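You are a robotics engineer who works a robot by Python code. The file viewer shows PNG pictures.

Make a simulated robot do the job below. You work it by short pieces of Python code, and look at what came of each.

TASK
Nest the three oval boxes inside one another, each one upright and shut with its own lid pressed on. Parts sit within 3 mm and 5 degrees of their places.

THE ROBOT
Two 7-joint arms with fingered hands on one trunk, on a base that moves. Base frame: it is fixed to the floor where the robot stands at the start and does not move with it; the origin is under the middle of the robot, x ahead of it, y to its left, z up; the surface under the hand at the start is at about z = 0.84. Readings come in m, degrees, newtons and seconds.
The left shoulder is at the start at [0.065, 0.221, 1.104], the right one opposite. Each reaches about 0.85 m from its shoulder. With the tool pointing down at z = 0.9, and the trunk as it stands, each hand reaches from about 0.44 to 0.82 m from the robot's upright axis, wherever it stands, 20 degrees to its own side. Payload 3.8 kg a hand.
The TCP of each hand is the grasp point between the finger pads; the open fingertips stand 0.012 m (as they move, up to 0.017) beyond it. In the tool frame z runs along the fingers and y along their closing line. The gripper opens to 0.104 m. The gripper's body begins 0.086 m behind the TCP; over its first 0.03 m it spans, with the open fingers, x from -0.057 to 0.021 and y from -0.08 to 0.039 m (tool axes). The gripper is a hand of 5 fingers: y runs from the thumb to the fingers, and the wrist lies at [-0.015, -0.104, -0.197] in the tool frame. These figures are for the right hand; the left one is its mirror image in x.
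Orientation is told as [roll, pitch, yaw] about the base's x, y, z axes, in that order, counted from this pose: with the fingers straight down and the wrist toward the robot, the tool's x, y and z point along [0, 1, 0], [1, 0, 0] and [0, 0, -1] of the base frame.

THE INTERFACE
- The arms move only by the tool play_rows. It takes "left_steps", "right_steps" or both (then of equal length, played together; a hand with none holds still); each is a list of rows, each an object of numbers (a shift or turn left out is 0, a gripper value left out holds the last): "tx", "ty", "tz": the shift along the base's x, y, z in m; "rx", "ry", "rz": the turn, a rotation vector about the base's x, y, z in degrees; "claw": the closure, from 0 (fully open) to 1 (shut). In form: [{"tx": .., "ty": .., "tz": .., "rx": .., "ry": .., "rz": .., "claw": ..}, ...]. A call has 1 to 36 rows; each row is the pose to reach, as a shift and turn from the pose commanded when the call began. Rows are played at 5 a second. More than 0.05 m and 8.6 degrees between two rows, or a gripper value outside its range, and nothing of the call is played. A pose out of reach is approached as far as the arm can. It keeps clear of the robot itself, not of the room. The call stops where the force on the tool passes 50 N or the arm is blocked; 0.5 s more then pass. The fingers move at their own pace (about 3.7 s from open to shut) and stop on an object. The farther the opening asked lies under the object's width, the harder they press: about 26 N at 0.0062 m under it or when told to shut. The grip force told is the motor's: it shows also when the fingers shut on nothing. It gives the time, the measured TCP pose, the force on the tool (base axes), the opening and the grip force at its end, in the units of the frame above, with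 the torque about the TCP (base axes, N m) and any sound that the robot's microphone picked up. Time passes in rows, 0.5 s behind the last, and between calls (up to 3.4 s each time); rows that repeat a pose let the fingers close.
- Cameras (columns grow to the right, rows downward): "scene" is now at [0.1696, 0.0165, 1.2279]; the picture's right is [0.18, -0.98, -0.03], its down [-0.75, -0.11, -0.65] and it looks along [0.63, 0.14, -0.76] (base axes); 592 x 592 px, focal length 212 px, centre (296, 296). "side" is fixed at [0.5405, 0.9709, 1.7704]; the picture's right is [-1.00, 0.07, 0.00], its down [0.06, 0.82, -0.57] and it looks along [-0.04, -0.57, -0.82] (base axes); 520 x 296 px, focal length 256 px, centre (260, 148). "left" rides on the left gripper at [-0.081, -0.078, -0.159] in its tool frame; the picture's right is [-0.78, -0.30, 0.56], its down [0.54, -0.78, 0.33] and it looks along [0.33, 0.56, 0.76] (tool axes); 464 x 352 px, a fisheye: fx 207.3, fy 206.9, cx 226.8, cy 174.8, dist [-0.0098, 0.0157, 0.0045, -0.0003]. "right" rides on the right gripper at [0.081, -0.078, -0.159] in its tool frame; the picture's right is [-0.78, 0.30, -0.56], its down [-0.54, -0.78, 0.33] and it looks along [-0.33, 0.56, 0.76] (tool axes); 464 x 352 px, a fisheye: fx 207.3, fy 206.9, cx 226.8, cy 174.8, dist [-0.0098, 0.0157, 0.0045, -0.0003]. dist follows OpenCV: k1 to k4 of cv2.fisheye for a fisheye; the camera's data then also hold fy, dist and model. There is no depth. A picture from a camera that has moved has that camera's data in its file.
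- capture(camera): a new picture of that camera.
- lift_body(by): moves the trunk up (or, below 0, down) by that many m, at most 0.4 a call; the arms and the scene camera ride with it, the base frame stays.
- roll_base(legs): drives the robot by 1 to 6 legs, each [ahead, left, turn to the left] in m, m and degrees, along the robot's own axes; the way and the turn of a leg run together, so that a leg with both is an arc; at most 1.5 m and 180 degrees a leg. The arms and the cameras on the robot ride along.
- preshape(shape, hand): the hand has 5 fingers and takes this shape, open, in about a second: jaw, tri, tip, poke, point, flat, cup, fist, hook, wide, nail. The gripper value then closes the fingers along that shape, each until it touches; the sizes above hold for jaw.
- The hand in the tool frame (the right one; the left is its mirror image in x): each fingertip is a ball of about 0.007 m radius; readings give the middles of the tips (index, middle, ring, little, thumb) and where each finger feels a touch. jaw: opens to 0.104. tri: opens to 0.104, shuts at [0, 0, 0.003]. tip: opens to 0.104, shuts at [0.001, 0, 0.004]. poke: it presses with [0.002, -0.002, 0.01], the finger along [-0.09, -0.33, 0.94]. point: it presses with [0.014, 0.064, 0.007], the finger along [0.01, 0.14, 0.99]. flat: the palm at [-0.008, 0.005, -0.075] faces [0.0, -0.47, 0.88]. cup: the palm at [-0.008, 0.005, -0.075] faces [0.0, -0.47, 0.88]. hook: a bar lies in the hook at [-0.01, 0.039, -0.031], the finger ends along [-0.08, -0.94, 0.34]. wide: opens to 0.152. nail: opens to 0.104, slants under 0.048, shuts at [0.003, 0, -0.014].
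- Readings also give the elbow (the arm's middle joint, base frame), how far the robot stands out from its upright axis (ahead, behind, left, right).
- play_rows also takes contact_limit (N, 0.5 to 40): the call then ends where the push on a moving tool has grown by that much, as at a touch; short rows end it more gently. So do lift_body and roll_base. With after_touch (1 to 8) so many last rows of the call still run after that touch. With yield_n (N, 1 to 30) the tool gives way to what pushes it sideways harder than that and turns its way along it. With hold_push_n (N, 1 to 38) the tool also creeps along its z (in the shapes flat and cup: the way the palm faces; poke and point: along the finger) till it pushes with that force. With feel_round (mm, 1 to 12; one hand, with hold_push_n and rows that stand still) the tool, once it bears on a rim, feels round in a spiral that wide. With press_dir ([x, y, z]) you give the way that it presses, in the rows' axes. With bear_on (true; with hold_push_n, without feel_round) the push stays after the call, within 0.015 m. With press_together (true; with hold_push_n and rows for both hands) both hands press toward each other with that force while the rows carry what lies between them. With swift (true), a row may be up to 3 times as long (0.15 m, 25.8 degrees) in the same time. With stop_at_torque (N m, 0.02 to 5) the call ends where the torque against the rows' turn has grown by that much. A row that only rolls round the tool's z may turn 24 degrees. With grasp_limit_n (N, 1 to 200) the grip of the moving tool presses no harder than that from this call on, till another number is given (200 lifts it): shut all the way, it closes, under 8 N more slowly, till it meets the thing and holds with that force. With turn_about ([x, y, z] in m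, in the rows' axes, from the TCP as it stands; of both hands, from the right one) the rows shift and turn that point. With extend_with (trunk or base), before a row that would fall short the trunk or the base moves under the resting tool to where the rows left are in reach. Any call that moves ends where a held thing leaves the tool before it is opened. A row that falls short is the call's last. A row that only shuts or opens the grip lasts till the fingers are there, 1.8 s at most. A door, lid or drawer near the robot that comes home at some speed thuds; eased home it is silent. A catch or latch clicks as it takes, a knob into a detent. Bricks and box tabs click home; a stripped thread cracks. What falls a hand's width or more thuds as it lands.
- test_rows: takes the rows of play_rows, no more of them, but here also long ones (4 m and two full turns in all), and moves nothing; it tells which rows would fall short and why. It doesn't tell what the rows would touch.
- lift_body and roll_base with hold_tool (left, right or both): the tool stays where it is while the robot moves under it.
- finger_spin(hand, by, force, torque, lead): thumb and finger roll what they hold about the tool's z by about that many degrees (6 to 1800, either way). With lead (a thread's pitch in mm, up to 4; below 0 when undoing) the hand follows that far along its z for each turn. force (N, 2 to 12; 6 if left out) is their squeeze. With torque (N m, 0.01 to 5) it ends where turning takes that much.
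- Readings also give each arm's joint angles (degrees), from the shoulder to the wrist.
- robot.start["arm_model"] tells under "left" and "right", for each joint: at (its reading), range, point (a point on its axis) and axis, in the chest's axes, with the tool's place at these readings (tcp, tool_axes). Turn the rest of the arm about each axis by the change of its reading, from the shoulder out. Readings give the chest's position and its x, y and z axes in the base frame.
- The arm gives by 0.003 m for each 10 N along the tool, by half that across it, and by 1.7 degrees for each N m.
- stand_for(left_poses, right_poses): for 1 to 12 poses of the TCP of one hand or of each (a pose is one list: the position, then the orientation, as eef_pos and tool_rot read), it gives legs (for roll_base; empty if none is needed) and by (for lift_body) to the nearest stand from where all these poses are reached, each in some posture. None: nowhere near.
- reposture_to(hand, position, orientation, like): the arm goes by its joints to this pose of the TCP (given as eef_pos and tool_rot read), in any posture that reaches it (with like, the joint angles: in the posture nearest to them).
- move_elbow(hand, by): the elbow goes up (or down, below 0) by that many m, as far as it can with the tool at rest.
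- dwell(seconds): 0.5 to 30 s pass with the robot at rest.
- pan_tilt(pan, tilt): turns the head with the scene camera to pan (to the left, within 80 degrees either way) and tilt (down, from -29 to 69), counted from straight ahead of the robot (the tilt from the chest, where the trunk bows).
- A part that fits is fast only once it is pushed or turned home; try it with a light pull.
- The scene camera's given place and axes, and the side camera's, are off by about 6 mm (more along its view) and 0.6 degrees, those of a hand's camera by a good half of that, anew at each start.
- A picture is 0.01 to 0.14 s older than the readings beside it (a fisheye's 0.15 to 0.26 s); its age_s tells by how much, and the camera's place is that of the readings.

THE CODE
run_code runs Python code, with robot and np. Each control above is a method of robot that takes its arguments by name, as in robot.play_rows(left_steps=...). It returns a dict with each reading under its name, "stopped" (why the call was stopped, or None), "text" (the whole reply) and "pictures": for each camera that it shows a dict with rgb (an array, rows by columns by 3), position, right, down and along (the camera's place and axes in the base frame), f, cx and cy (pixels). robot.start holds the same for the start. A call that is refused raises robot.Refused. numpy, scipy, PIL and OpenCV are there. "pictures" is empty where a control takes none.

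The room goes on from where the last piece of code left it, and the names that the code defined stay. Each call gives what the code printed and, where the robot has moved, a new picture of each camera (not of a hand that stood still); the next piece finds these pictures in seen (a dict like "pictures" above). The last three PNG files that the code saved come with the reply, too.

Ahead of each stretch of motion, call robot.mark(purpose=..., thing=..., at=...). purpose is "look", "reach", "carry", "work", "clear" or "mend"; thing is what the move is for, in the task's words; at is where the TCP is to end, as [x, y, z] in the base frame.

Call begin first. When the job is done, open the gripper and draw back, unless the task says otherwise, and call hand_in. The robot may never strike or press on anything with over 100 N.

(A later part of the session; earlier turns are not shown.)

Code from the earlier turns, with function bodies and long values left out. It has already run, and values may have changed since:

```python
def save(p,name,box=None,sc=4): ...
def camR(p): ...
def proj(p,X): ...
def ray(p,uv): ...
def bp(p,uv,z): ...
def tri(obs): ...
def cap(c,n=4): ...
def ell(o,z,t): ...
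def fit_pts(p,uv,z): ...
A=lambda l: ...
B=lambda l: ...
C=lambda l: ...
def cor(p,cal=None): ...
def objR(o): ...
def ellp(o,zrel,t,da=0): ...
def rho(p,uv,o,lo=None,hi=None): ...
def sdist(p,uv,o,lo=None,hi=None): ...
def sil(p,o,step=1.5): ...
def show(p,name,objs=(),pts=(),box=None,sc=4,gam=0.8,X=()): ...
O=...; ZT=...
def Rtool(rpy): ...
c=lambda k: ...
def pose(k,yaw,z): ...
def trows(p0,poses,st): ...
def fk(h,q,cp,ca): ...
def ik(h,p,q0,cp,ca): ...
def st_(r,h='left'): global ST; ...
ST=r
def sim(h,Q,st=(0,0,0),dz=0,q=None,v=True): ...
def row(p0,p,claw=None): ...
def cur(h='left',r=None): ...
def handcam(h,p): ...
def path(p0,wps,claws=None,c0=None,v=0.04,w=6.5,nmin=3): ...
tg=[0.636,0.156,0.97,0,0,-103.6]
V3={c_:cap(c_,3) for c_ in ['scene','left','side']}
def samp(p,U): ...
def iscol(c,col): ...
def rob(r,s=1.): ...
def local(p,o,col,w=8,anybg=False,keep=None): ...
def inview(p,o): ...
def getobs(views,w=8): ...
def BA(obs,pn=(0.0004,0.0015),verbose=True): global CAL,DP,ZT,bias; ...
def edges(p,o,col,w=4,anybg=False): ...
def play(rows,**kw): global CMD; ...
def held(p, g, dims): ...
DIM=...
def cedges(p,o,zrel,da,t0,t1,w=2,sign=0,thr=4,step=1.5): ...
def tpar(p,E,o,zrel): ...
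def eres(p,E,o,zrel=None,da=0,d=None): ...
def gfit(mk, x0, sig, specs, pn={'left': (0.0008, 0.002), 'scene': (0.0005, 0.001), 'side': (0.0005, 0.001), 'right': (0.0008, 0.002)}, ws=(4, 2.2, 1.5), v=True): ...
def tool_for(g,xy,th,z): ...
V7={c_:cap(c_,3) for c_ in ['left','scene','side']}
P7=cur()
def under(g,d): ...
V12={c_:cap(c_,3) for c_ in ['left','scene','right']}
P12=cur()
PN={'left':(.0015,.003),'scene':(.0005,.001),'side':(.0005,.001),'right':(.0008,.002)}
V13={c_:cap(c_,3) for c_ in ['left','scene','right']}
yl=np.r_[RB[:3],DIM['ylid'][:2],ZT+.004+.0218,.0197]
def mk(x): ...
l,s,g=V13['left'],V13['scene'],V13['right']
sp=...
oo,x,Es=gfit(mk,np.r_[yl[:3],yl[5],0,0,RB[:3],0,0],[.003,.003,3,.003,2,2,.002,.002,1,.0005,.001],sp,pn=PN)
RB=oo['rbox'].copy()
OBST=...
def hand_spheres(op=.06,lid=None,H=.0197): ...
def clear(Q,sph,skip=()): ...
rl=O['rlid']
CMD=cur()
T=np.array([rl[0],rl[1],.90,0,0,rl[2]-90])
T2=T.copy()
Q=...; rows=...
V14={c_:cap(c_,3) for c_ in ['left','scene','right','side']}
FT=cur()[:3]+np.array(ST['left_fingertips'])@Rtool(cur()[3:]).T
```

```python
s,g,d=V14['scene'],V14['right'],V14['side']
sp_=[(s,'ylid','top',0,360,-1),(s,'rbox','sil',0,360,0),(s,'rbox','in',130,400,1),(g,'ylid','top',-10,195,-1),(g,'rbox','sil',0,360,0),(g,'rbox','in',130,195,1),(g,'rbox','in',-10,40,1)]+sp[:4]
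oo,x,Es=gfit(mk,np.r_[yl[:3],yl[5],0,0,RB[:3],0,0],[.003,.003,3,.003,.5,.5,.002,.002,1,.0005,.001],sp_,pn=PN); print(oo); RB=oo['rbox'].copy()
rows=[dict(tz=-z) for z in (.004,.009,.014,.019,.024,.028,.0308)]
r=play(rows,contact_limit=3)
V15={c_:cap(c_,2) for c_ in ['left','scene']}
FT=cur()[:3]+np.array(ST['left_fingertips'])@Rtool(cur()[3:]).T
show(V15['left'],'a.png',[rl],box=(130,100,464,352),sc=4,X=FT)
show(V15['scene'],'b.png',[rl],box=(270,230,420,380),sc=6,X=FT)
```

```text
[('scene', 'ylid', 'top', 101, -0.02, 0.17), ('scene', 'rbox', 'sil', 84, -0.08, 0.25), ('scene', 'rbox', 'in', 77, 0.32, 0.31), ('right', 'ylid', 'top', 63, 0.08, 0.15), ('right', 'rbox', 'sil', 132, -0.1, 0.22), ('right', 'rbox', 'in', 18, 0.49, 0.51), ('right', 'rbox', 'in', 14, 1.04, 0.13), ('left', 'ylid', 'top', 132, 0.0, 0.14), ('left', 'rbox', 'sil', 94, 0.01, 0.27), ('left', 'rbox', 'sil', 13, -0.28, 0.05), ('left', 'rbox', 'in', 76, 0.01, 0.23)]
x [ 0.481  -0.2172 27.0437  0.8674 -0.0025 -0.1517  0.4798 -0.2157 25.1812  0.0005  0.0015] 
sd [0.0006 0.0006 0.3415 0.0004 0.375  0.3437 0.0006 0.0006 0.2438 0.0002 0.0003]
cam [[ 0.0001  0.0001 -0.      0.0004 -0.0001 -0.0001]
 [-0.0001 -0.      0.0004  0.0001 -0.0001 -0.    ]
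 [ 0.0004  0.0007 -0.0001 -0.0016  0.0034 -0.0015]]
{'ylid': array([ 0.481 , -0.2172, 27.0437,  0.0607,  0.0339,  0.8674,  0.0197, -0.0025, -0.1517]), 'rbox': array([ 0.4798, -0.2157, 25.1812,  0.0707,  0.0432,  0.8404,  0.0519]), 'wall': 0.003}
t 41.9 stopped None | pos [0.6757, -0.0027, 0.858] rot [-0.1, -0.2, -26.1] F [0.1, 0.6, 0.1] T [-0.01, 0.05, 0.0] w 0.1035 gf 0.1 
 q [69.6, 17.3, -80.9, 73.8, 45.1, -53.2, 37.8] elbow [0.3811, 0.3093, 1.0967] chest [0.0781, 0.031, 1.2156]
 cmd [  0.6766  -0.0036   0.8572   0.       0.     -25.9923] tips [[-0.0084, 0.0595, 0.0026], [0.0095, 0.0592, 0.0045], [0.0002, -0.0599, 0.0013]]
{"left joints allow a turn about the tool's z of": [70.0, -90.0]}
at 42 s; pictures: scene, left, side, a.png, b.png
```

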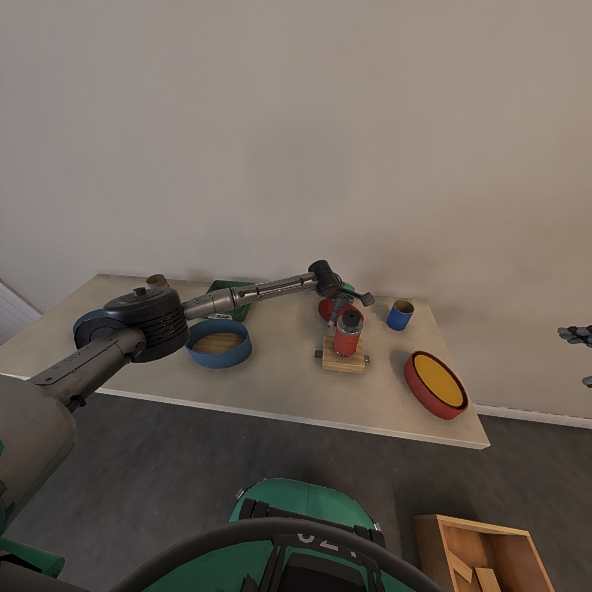

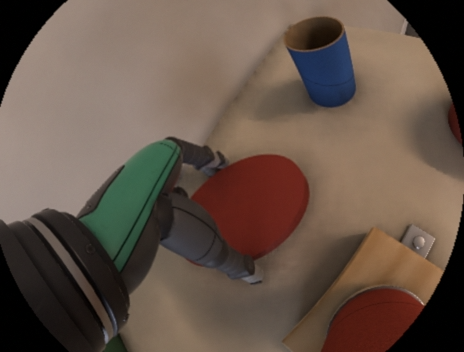

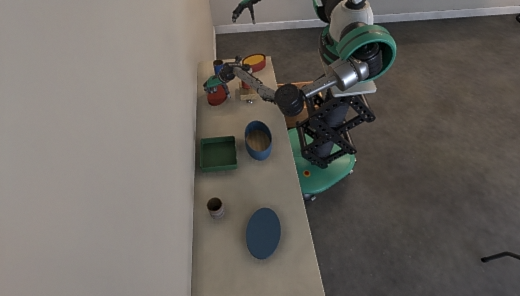

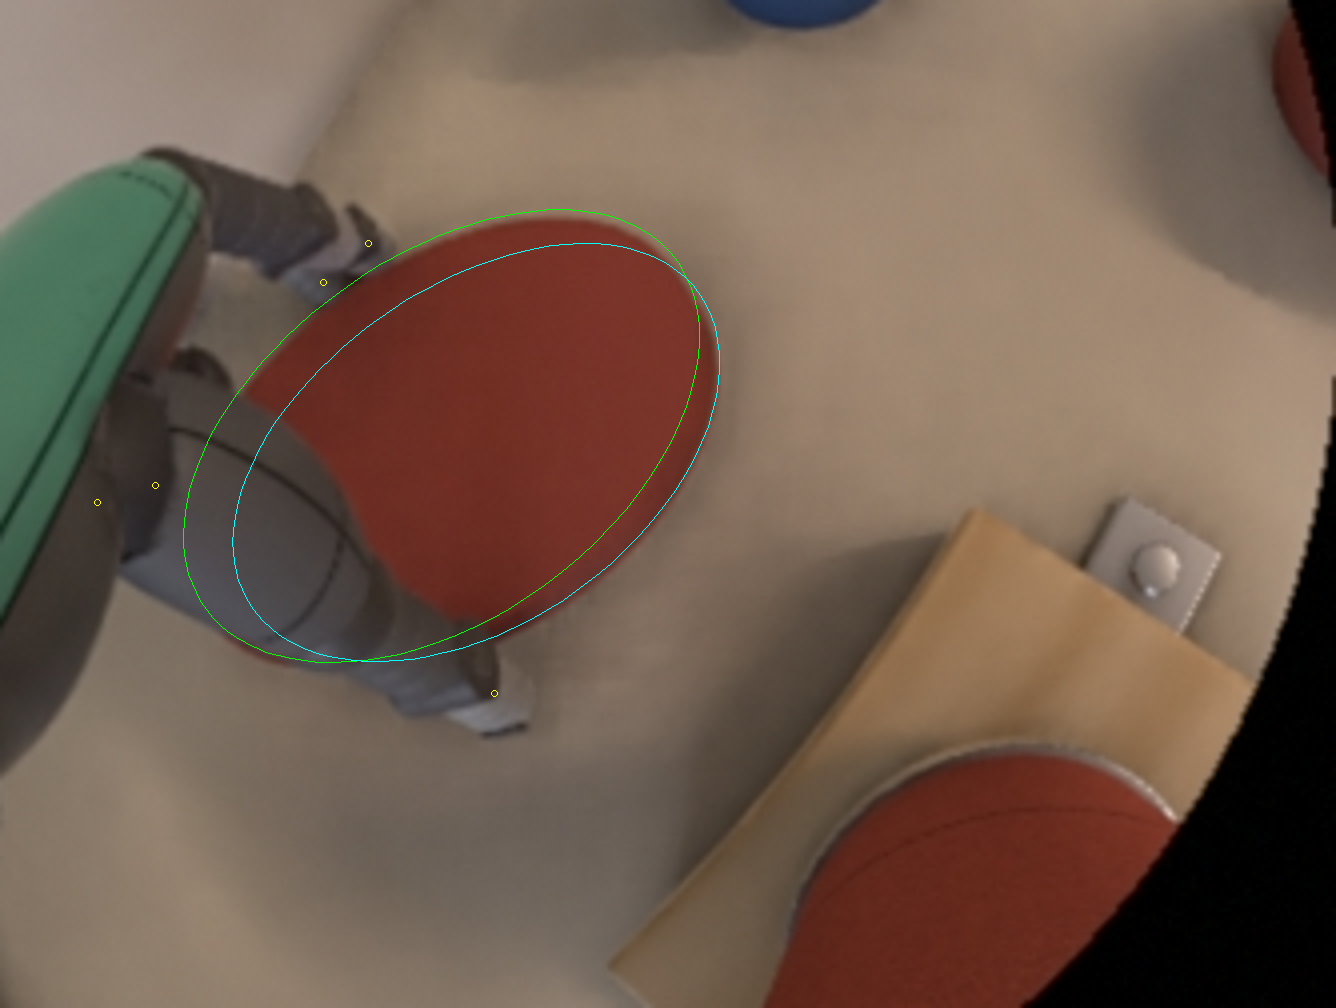

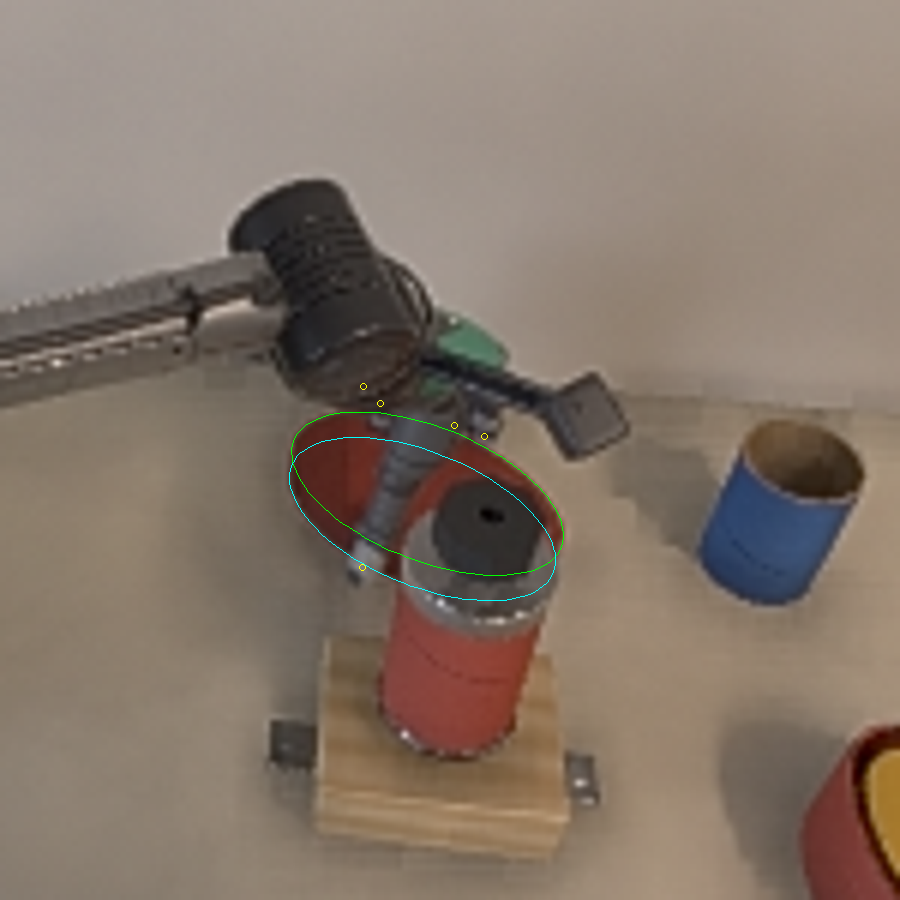

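```python
r=play([dict(tz=-.0005,claw=c_) for c_ in (.05,.1,.15,.2,.26)])
V16={c_:cap(c_,2) for c_ in ['left']}
G=np.array([0,.002,.0168,0.5,0,0.])
show(V16['left'],'a.png',[held(cur(),G,DIM['rlid'])],box=(160,130,340,300),sc=6)
T=tool_for(G,RB[:2],RB[2],0.925); print(T)
rows,Q=path(CMD,[[.677,-.005,.90,0,0,-26.3],[.665,-.075,.975,0,0,-37],[.585,-.18,.98,0,0,-53],T],v=.03)
print(Q); clear(Q,hand_spheres(.052,DIM['rlid'])); print(robot.test_rows(left_steps=rows)['text'])
```

```text
t 43.7 stopped None | pos [0.6757, -0.0028, 0.8579] rot [0.0, -0.2, -26.0] F [0.4, -0.7, 0.8] T [0.04, 0.06, 0.02] w 0.0934 gf 26.3 
 q [69.7, 17.2, -80.9, 73.7, 45.2, -53.3, 37.7] elbow [0.3811, 0.3093, 1.0967] chest [0.078, 0.031, 1.2156]
 cmd [  0.6766  -0.0036   0.8567   0.       0.     -25.9923] tips [[-0.0086, 0.0521, 0.0044], [0.0088, 0.052, 0.0035], [0.0006, -0.0517, 0.0039]]
{'left_mean force': [-0.46, -0.13, 0.54], 'left_touch': [[-0.009, 0.0479, -0.0021], [0.0086, 0.0482, 0.0039], None, None, [-0.0001, -0.0454, -0.0023]], 'right_mean force': [0.05, -0.05, -0.13], "left joints allow a turn about the tool's z of": [70.0, -90.0]}
[  0.4789  -0.2138   0.9418   0.      -0.5    -64.8188]
[[  0.6766  -0.0036   0.8567   0.       0.     -25.9923]
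 [  0.6768  -0.0037   0.864    0.       0.     -26.0026]
 [  0.6769  -0.0039   0.8743   0.       0.     -26.0491]
 [  0.677   -0.0043   0.887    0.       0.     -26.1522]
 [  0.677   -0.0052   0.9017   0.       0.     -26.3305]
 [  0.6762  -0.0121   0.9207   0.       0.     -27.4239]
 [  0.6739  -0.028    0.9431   0.       0.     -29.8629]
 [  0.6703  -0.05     0.9634   0.       0.     -33.1941]
 [  0.6656  -0.0728   0.9747   0.       0.     -36.6581]
 [  0.6567  -0.0959   0.9768   0.       0.     -40.0003]
 [  0.6405  -0.123    0.9783   0.       0.     -43.698 ]
 [  0.62    -0.1494   0.9794   0.       0.     -47.4545]
 [  0.5983  -0.1707   0.9799   0.       0.     -50.9702]
 [  0.5781  -0.1839   0.9797   0.      -0.0045 -54.0119]
 [  0.558   -0.1939   0.9757   0.      -0.0573 -56.6927]
 [  0.538   -0.202    0.9689   0.      -0.1481 -59.0471]
 [  0.5192  -0.2079   0.961    0.      -0.253  -61.0516]
 [  0.5025  -0.2114   0.9532   0.      -0.3541 -62.6898]
 [  0.4888  -0.2132   0.9466   0.      -0.4389 -63.9495]
 [  0.4789  -0.2138   0.9418   0.      -0.5    -64.8188]]
cap (0.0079, 'cam', [0.677, -0.004, 0.857])
can (0.0284, 'cam', [0.677, -0.004, 0.857])
block (0.0293, 'held', [0.677, -0.004, 0.857])
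cup (0.0391, 'held', [0.666, -0.073, 0.975])
every row is in reach
left fingertips at the last pose, as now bent (base frame): [[0.491, -0.265, 0.939], [0.508, -0.257, 0.939], [0.496, -0.196, 1.006], [0.506, -0.19, 1.011], [0.455, -0.167, 0.938]]
at 44 s; pictures: scene, left, side, a.png
```

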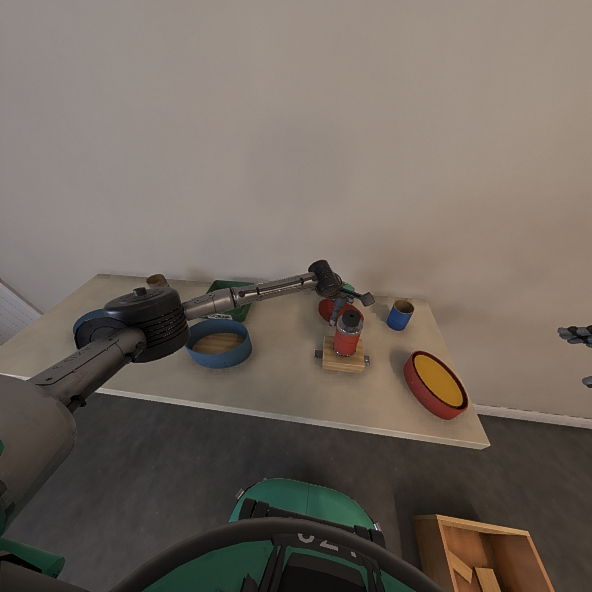

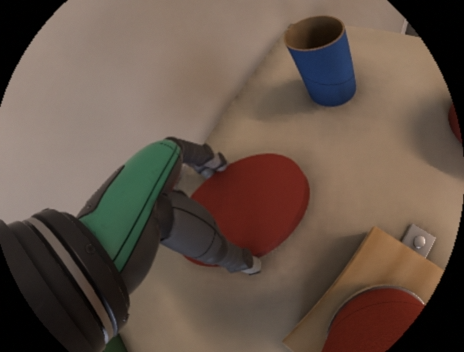

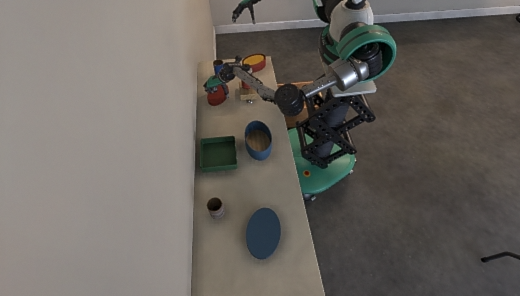

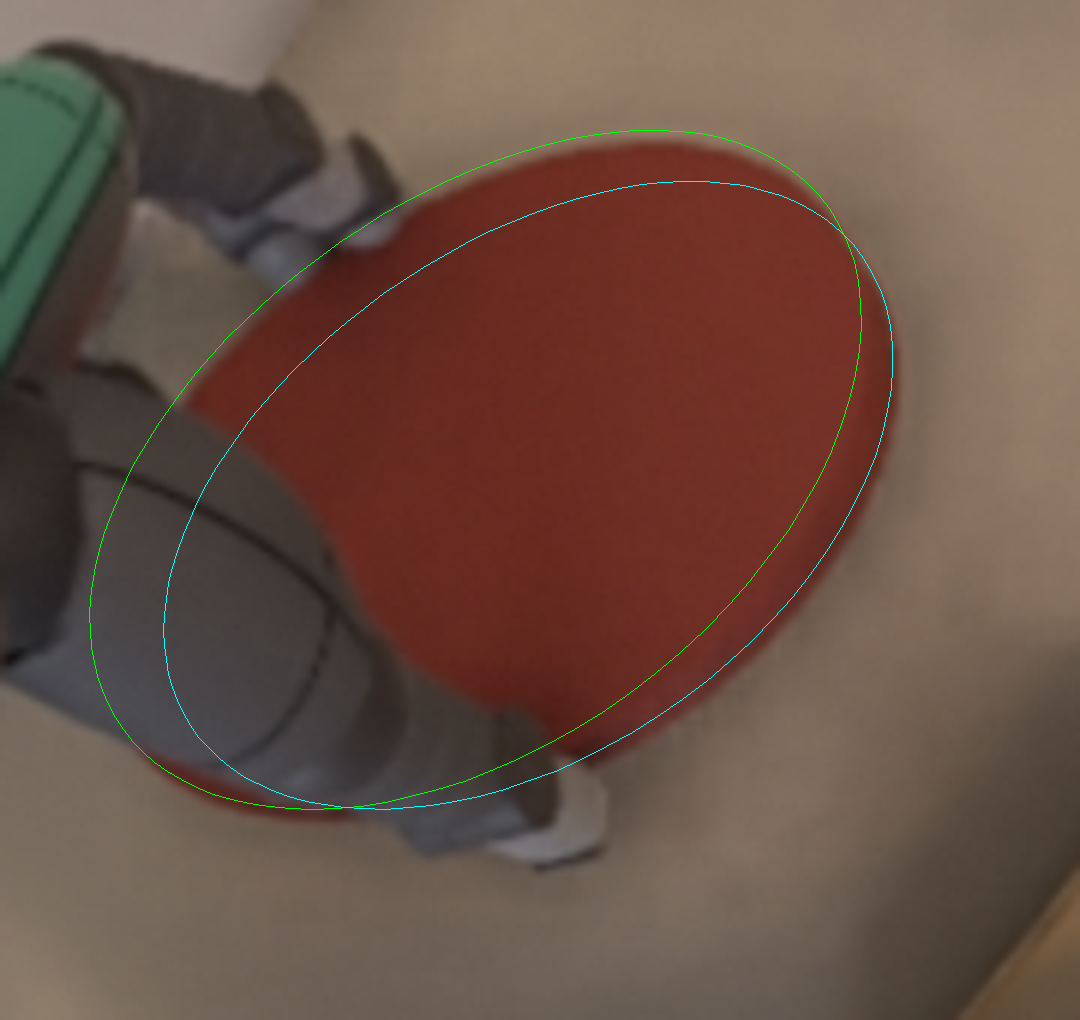

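```python
robot.mark(purpose='carry',thing='lid of the middle (red) box',at=[float(T[0]),float(T[1]),0.892])
r=play(rows[:3])
V17={c_:cap(c_,2) for c_ in ['left']}
show(V17['left'],'a.png',[held(cur(),G,DIM['rlid'])],box=(160,130,340,300),sc=6)
```

```text
t 44.7 stopped None | pos [0.6755, -0.0054, 0.8883] rot [-0.1, -0.4, -26.2] F [0.7, -0.1, -0.6] T [-0.01, 0.0, 0.02] w 0.0921 gf 25.6 
 q [71.6, 18.3, -79.2, 76.8, 46.6, -56.7, 37.5] elbow [0.3822, 0.3152, 1.1048] chest [0.0781, 0.0311, 1.2156]
 cmd [  0.677   -0.0043   0.887    0.       0.     -26.1522] tips [[-0.0086, 0.0521, 0.0044], [0.0088, 0.052, 0.0035], [0.0001, -0.051, 0.0041]]
{'left_touch': [[-0.0088, 0.0469, -0.0015], [0.0079, 0.0479, 0.0043], None, None, [-0.0007, -0.0451, -0.0018]], "left joints allow a turn about the tool's z of": [70.0, -90.0]}
at 45 s; pictures: scene, left, side, a.png
```

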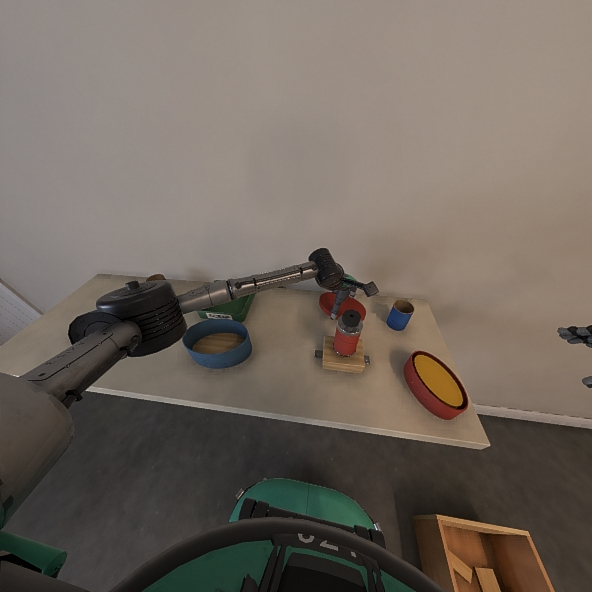

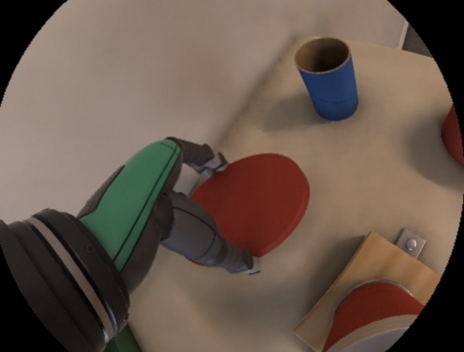

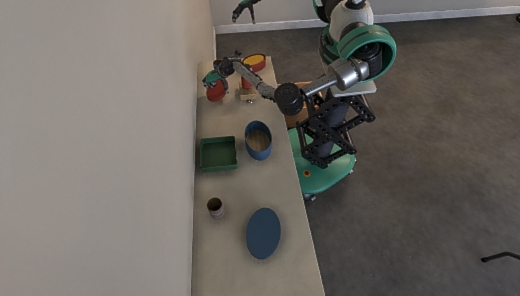

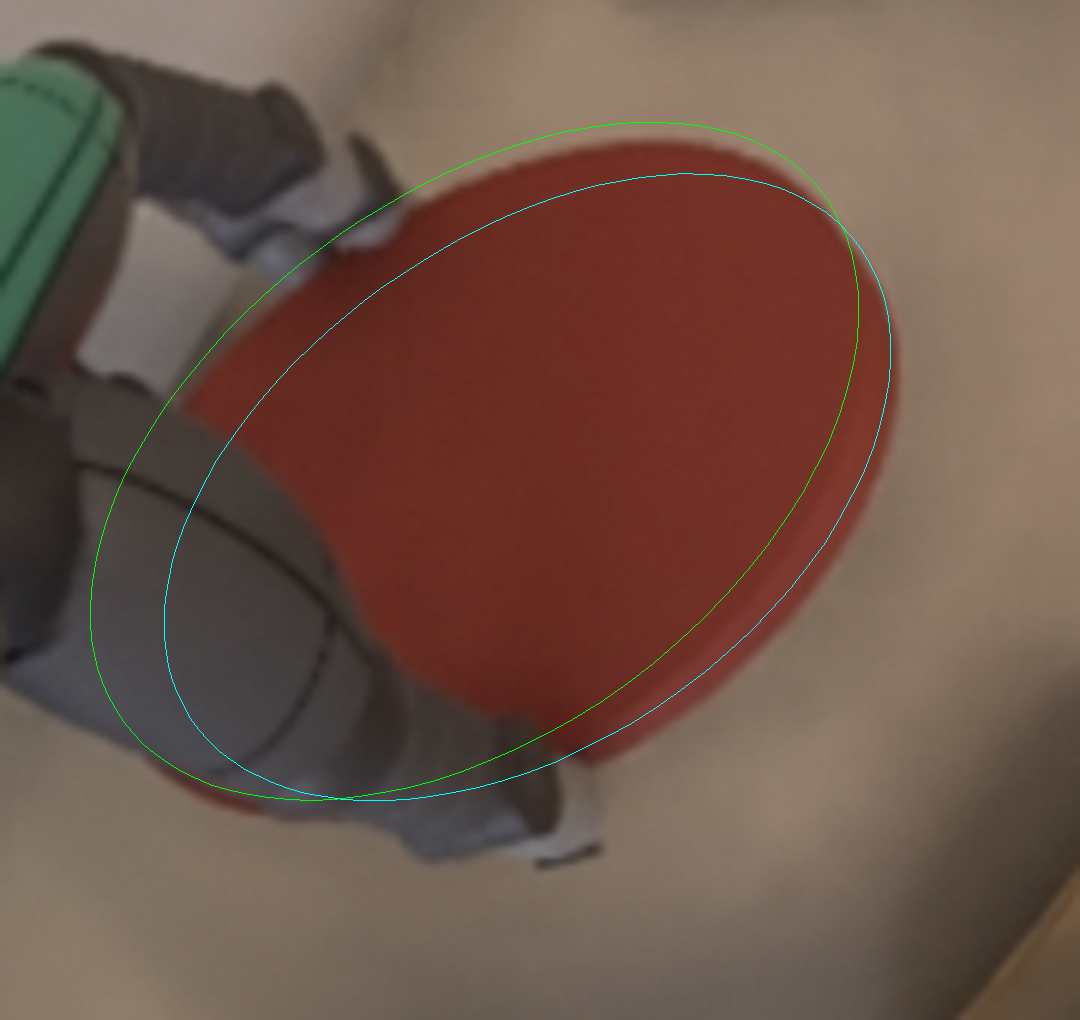

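```python
G=np.array([0,.0012,.0178,0.3,0,0.])
T=tool_for(G,RB[:2],RB[2],0.912)
rows,Q=path(CMD,[[.665,-.075,.975,0,0,-37],[.585,-.18,.978,0,0,-53],T],v=.032)
clear(Q,hand_spheres(.052,DIM['rlid'])); print(Q[-6:])
r=play(rows)
V18={c_:cap(c_,3) for c_ in ['left','scene','right']}; P18=cur()
lo=held(cur(),G,DIM['rlid']); print(lo)
show(V18['left'],'a.png',[lo,RB],box=(160,130,340,300),sc=6)
show(V18['scene'],'b.png',[lo,RB],box=(385,320,505,430),sc=9)
show(V18['right'],'c.png',[lo,RB],box=(10,200,140,320),sc=9)
```

```text
cap (0.0336, 'cam', [0.677, -0.004, 0.887])
can (0.0534, 'wr3', [0.677, -0.004, 0.887])
block (0.0297, 'held', [0.677, -0.004, 0.887])
cup (0.0383, 'held', [0.672, -0.044, 0.955])
[[  0.5651  -0.1908   0.9749   0.      -0.0195 -55.7915]
 [  0.5436  -0.2004   0.9666   0.      -0.0717 -58.4437]
 [  0.523   -0.2075   0.956    0.      -0.1383 -60.6984]
 [  0.5047  -0.2118   0.9453   0.      -0.2048 -62.5254]
 [  0.4897  -0.2139   0.9362   0.      -0.2608 -63.9045]
 [  0.4792  -0.2146   0.9298   0.      -0.3    -64.8188]]
t 48.3 stopped None | pos [0.4769, -0.2142, 0.9309] rot [0.2, -0.5, -64.7] F [0.8, 0.0, 0.0] T [0.01, -0.01, 0.03] w 0.092 gf 25.8 
 q [79.3, -1.6, -89.2, 85.5, 58.2, -55.8, 27.4] elbow [0.3975, 0.2158, 1.1343] chest [0.0774, 0.0308, 1.2141]
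 cmd [  0.4792  -0.2146   0.9298   0.      -0.3    -64.8188] tips [[-0.0089, 0.0511, 0.0036], [0.0092, 0.0505, 0.0029], [-0.0011, -0.0517, 0.0045]]
{'left_touch': [[-0.0072, 0.0476, -0.0009], [0.0084, 0.047, 0.0031], None, None, [-0.0003, -0.0451, -0.0025]], "left joints allow a turn about the tool's z of": [70.0, -70.0]}
[ 0.4775 -0.2154 25.3014  0.0743  0.0468  0.9131  0.0197 -0.0953 -0.2663]
at 48 s; pictures: scene, left, side, a.png, b.png, c.png
```

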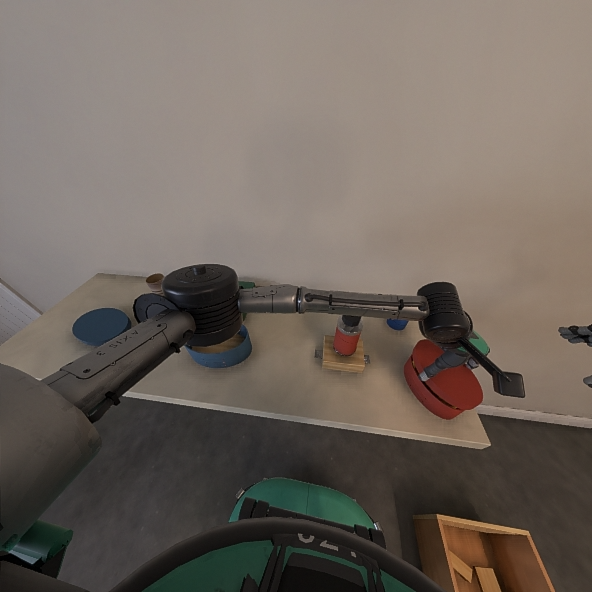

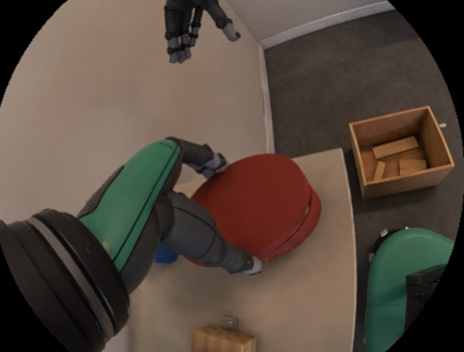

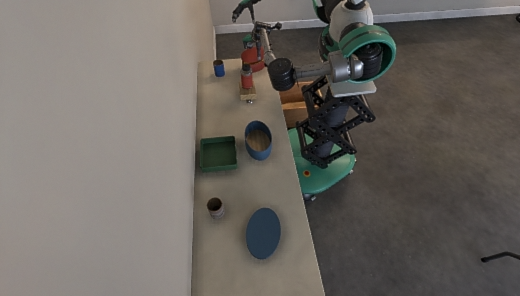

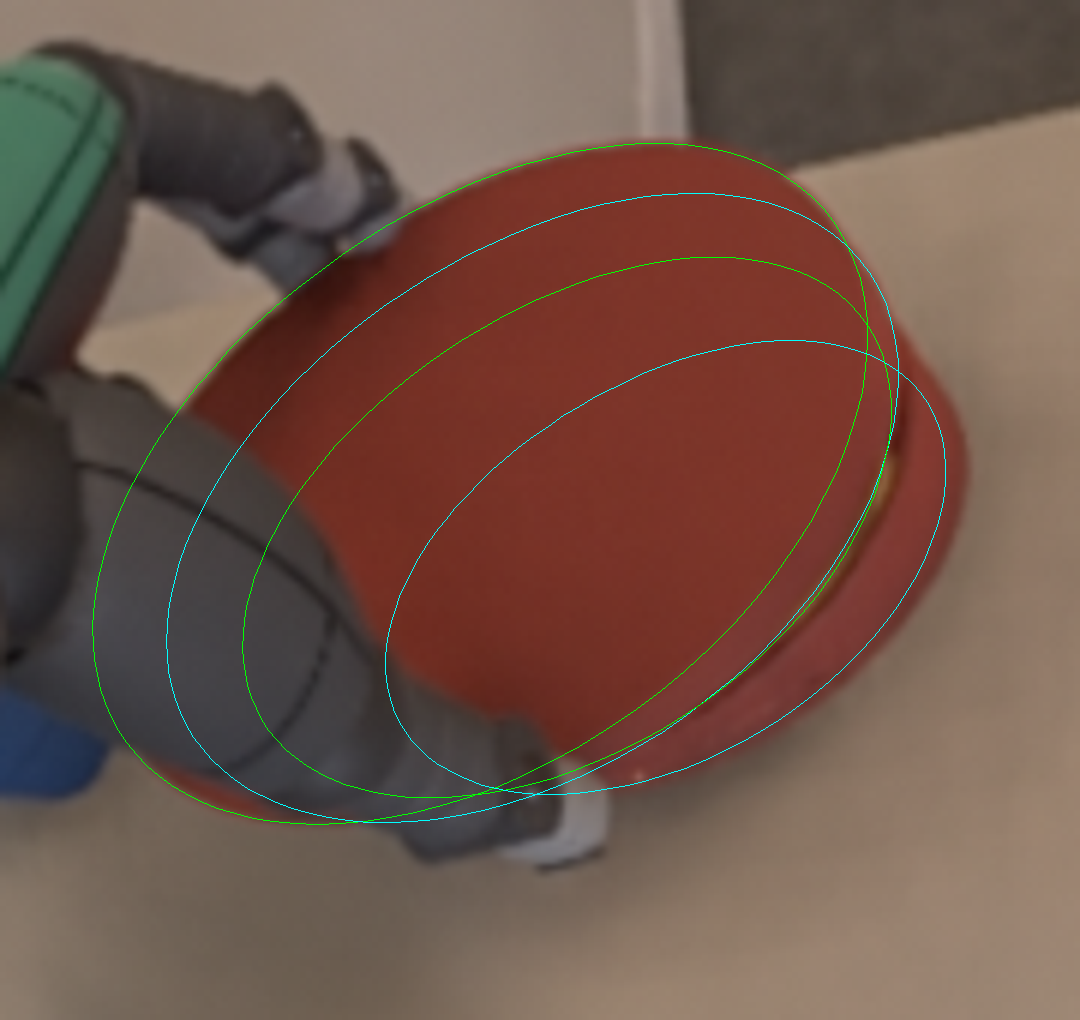

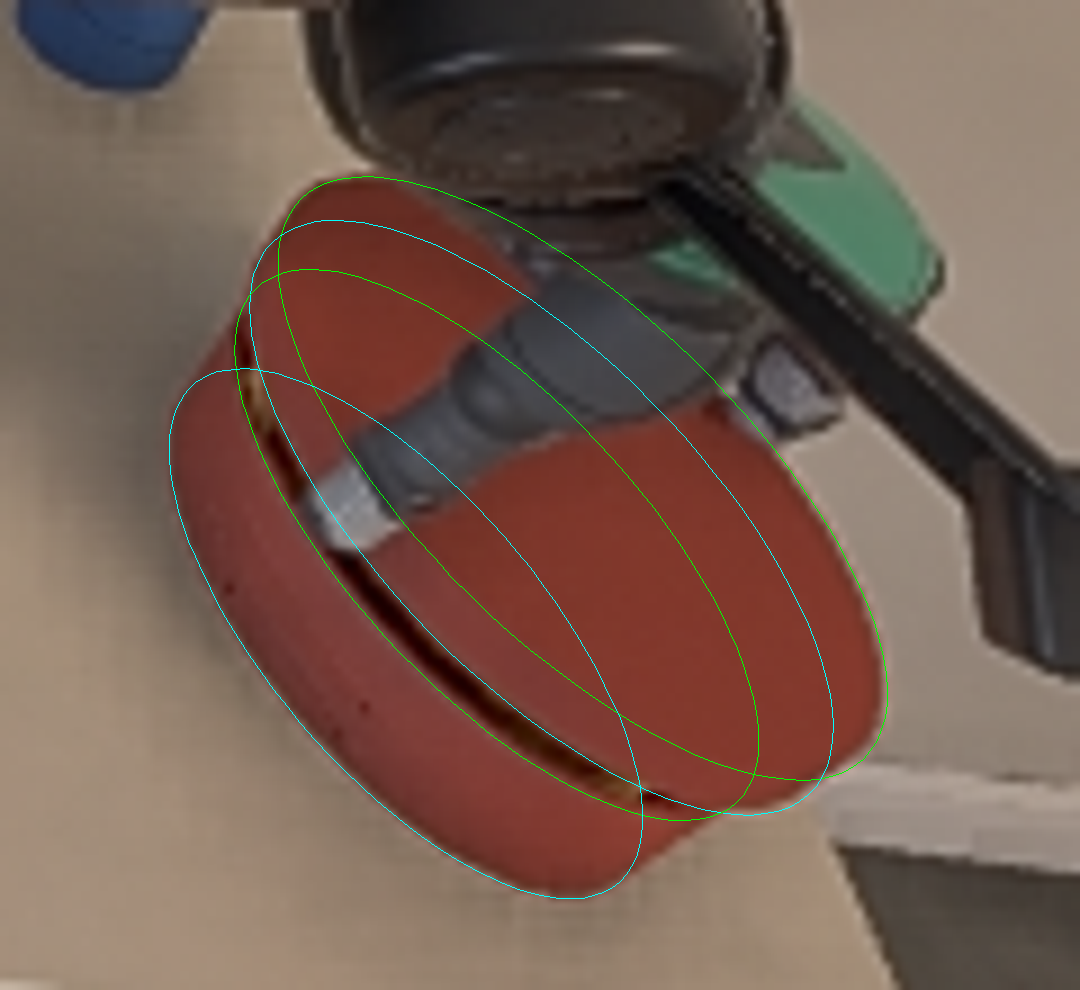

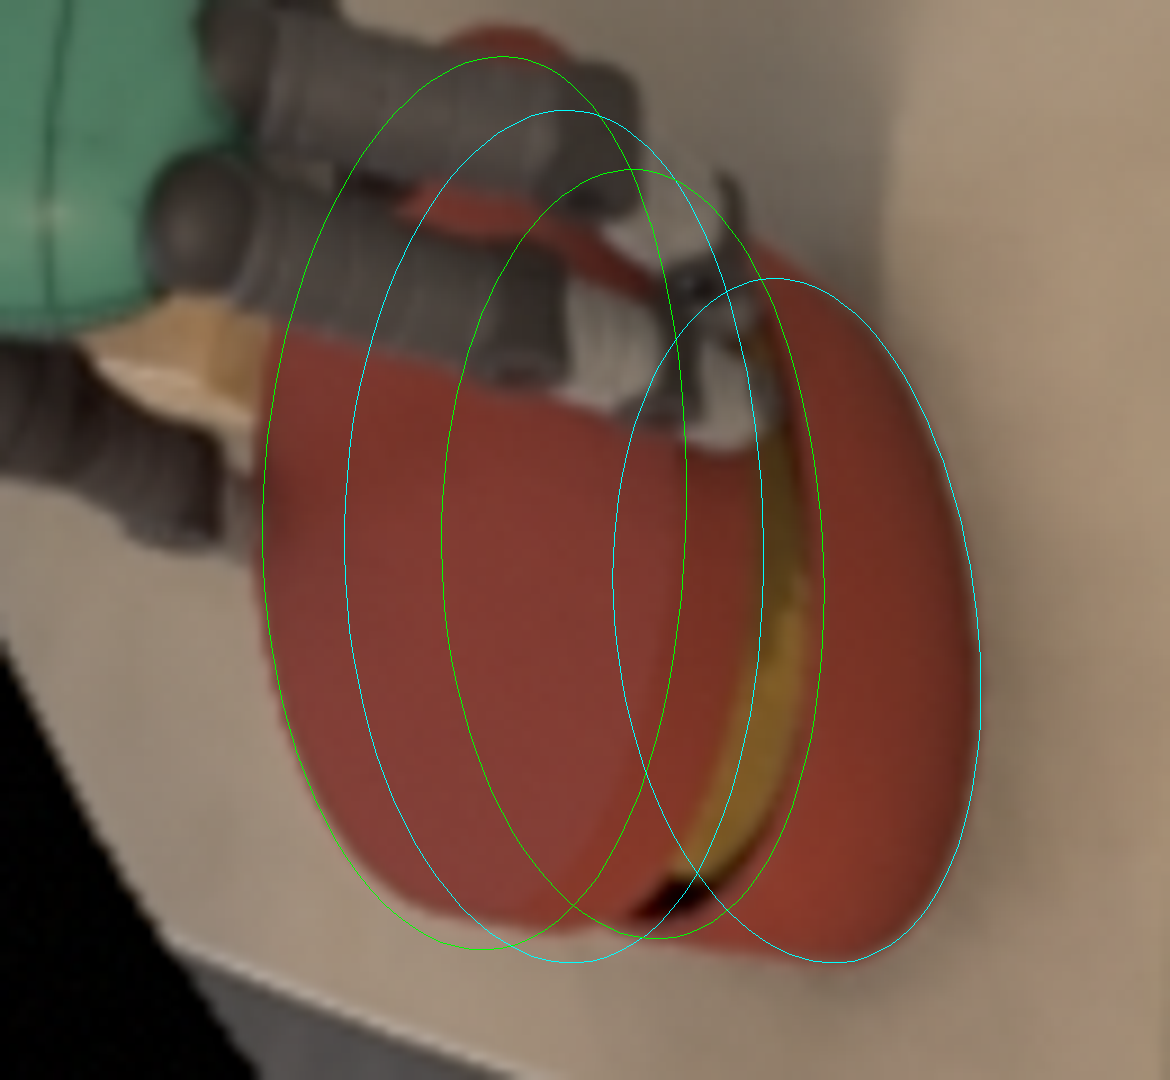

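```python
DIM['rbox']=(.0707,.0432,.0508)
def mk(x):
    return {'rlid':np.r_[x[:3],DIM['rlid'][:2],x[3],.0197,x[4:6]],'rbox':np.r_[x[6:9],DIM['rbox'][:2],ZT,DIM['rbox'][2]],'wall':.003}
l,s,g=V18['left'],V18['scene'],V18['right']
PN['left']=(.002,.003)
sp=[(l,'rlid','silany',190,262,0),(l,'rlid','silany',292,310,0),(l,'rlid','silany',25,42,0),(l,'rbox','sil',105,190,0),
(s,'rlid','silany',175,258,0),(s,'rlid','silany',-25,15,0),(s,'rlid','bot',85,135,-1),(s,'rbox','sil',10,180,0),
(g,'rlid','silany',95,172,0),(g,'rlid','silany',-10,10,0),(g,'rlid','bot',182,196,-1),(g,'rlid','silany',205,260,0),(g,'rbox','sil',175,350,0),(V14['scene'],'rbox','sil',0,360,0),(V14['right'],'rbox','sil',0,360,0)]
x0=np.r_[lo[:3],lo[5],0,0,RB[:3]]; x0[0]+=.002
oo,x,Es=gfit(mk,x0,[.003,.003,2,.003,2,2,.001,.001,.5],sp,pn=PN,ws=(5,2.5,1.5)); print(oo)
```

```text
[('left', 'rlid', 'silany', 51, -0.05, 0.23), ('left', 'rlid', 'silany', 9, 0.16, 0.09), ('left', 'rlid', 'silany', 8, -0.1, 0.14), ('left', 'rbox', 'sil', 52, 0.08, 0.1), ('scene', 'rlid', 'silany', 28, 0.37, 0.49), ('scene', 'rlid', 'silany', 9, -0.35, 0.2), ('scene', 'rlid', 'bot', 25, 0.59, 0.2), ('scene', 'rbox', 'sil', 64, -0.19, 0.32), ('right', 'rlid', 'silany', 34, 0.04, 0.54), ('right', 'rlid', 'silany', 2, 1.77, 0.11), ('right', 'rlid', 'bot', 2, -0.34, 0.25), ('right', 'rlid', 'silany', 30, 0.02, 0.17), ('right', 'rbox', 'sil', 69, 0.06, 0.15), ('scene', 'rbox', 'sil', 85, -0.07, 0.15), ('right', 'rbox', 'sil', 127, 0.03, 0.15)]
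x [ 0.48   -0.2147 24.2354  0.9127 -1.6216  0.9808  0.4795 -0.216  25.3781] 
sd [0.0005 0.0005 0.4453 0.0005 0.5352 0.4814 0.0004 0.0004 0.2518]
cam [[-0.0016  0.0011  0.0038  0.0004  0.0039  0.0002]
 [-0.     -0.0003  0.0001 -0.0002  0.0002  0.0002]
 [-0.      0.0008  0.0002 -0.0001 -0.0004  0.0009]
 [ 0.0001  0.0002 -0.0002  0.0005 -0.0004 -0.0001]
 [-0.0001  0.0003  0.0004  0.0005 -0.0006  0.0003]]
{'rlid': array([ 0.48  , -0.2147, 24.2354,  0.0743,  0.0468,  0.9127,  0.0197, -1.6216,  0.9808]), 'rbox': array([ 0.4795, -0.216 , 25.3781,  0.0707,  0.0432,  0.8404,  0.0508]), 'wall': 0.003}
at 48 s; pictures: none, as the robot has not moved
```

```python
oo,x,Es=gfit(mk,np.r_[x[:4],0,0,x[6:]],[.003,.003,2,.003,3,3,.001,.001,.5],sp,pn=PN,ws=(5,3,2,1.5)); print(oo)
for p,nm,bx,s_ in ((l,'a.png',(160,130,340,300),6),(s,'b.png',(385,320,505,430),9),(g,'c.png',(10,200,140,320),9)): show(p,nm,[oo['rlid'],oo['rbox']],[E for q,E in zip(sp,Es) if q[0] is p],bx,s_)
for k in('position','along'): print(s[k],V14['scene'][k],g[k],V14['right'][k])
```

```text
[('left', 'rlid', 'silany', 51, -0.04, 0.23), ('left', 'rlid', 'silany', 9, 0.16, 0.09), ('left', 'rlid', 'silany', 8, -0.08, 0.14), ('left', 'rbox', 'sil', 52, 0.08, 0.11), ('scene', 'rlid', 'silany', 28, 0.38, 0.49), ('scene', 'rlid', 'silany', 9, -0.31, 0.2), ('scene', 'rlid', 'bot', 25, 0.57, 0.2), ('scene', 'rbox', 'sil', 64, -0.19, 0.32), ('right', 'rlid', 'silany', 34, 0.05, 0.57), ('right', 'rlid', 'silany', 2, 1.81, 0.11), ('right', 'rlid', 'bot', 2, -0.35, 0.25), ('right', 'rlid', 'silany', 31, 0.03, 0.17), ('right', 'rbox', 'sil', 68, 0.06, 0.15), ('scene', 'rbox', 'sil', 85, -0.08, 0.15), ('right', 'rbox', 'sil', 129, 0.03, 0.15)]
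x [ 0.4799 -0.2148 24.1521  0.9126 -1.7183  1.0522  0.4795 -0.216  25.4443] 
sd [0.0005 0.0005 0.4459 0.0005 0.5457 0.4878 0.0004 0.0004 0.2508]
cam [[-0.0015  0.0011  0.004   0.0004  0.0038  0.0002]
 [-0.     -0.0003  0.0001 -0.0002  0.0002  0.0001]
 [-0.      0.0008  0.0002 -0.0001 -0.0005  0.001 ]
 [ 0.0001  0.0002 -0.0002  0.0005 -0.0004 -0.0001]
 [-0.0001  0.0003  0.0004  0.0005 -0.0005  0.0004]]
{'rlid': array([ 0.4799, -0.2148, 24.1521,  0.0743,  0.0468,  0.9126,  0.0197, -1.7183,  1.0522]), 'rbox': array([ 0.4795, -0.216 , 25.4443,  0.0707,  0.0432,  0.8404,  0.0508]), 'wall': 0.003}
[0.2085 0.0462 1.3466] [0.2082 0.0464 1.3475] [ 0.4359 -0.4507  1.1561] [ 0.4359 -0.4506  1.1561]
[ 0.7152  0.1407 -0.6846] [ 0.7157  0.1406 -0.6841] [ 0.5935  0.0371 -0.804 ] [ 0.5934  0.037  -0.8041]
at 48 s; pictures: a.png, b.png, c.png
```

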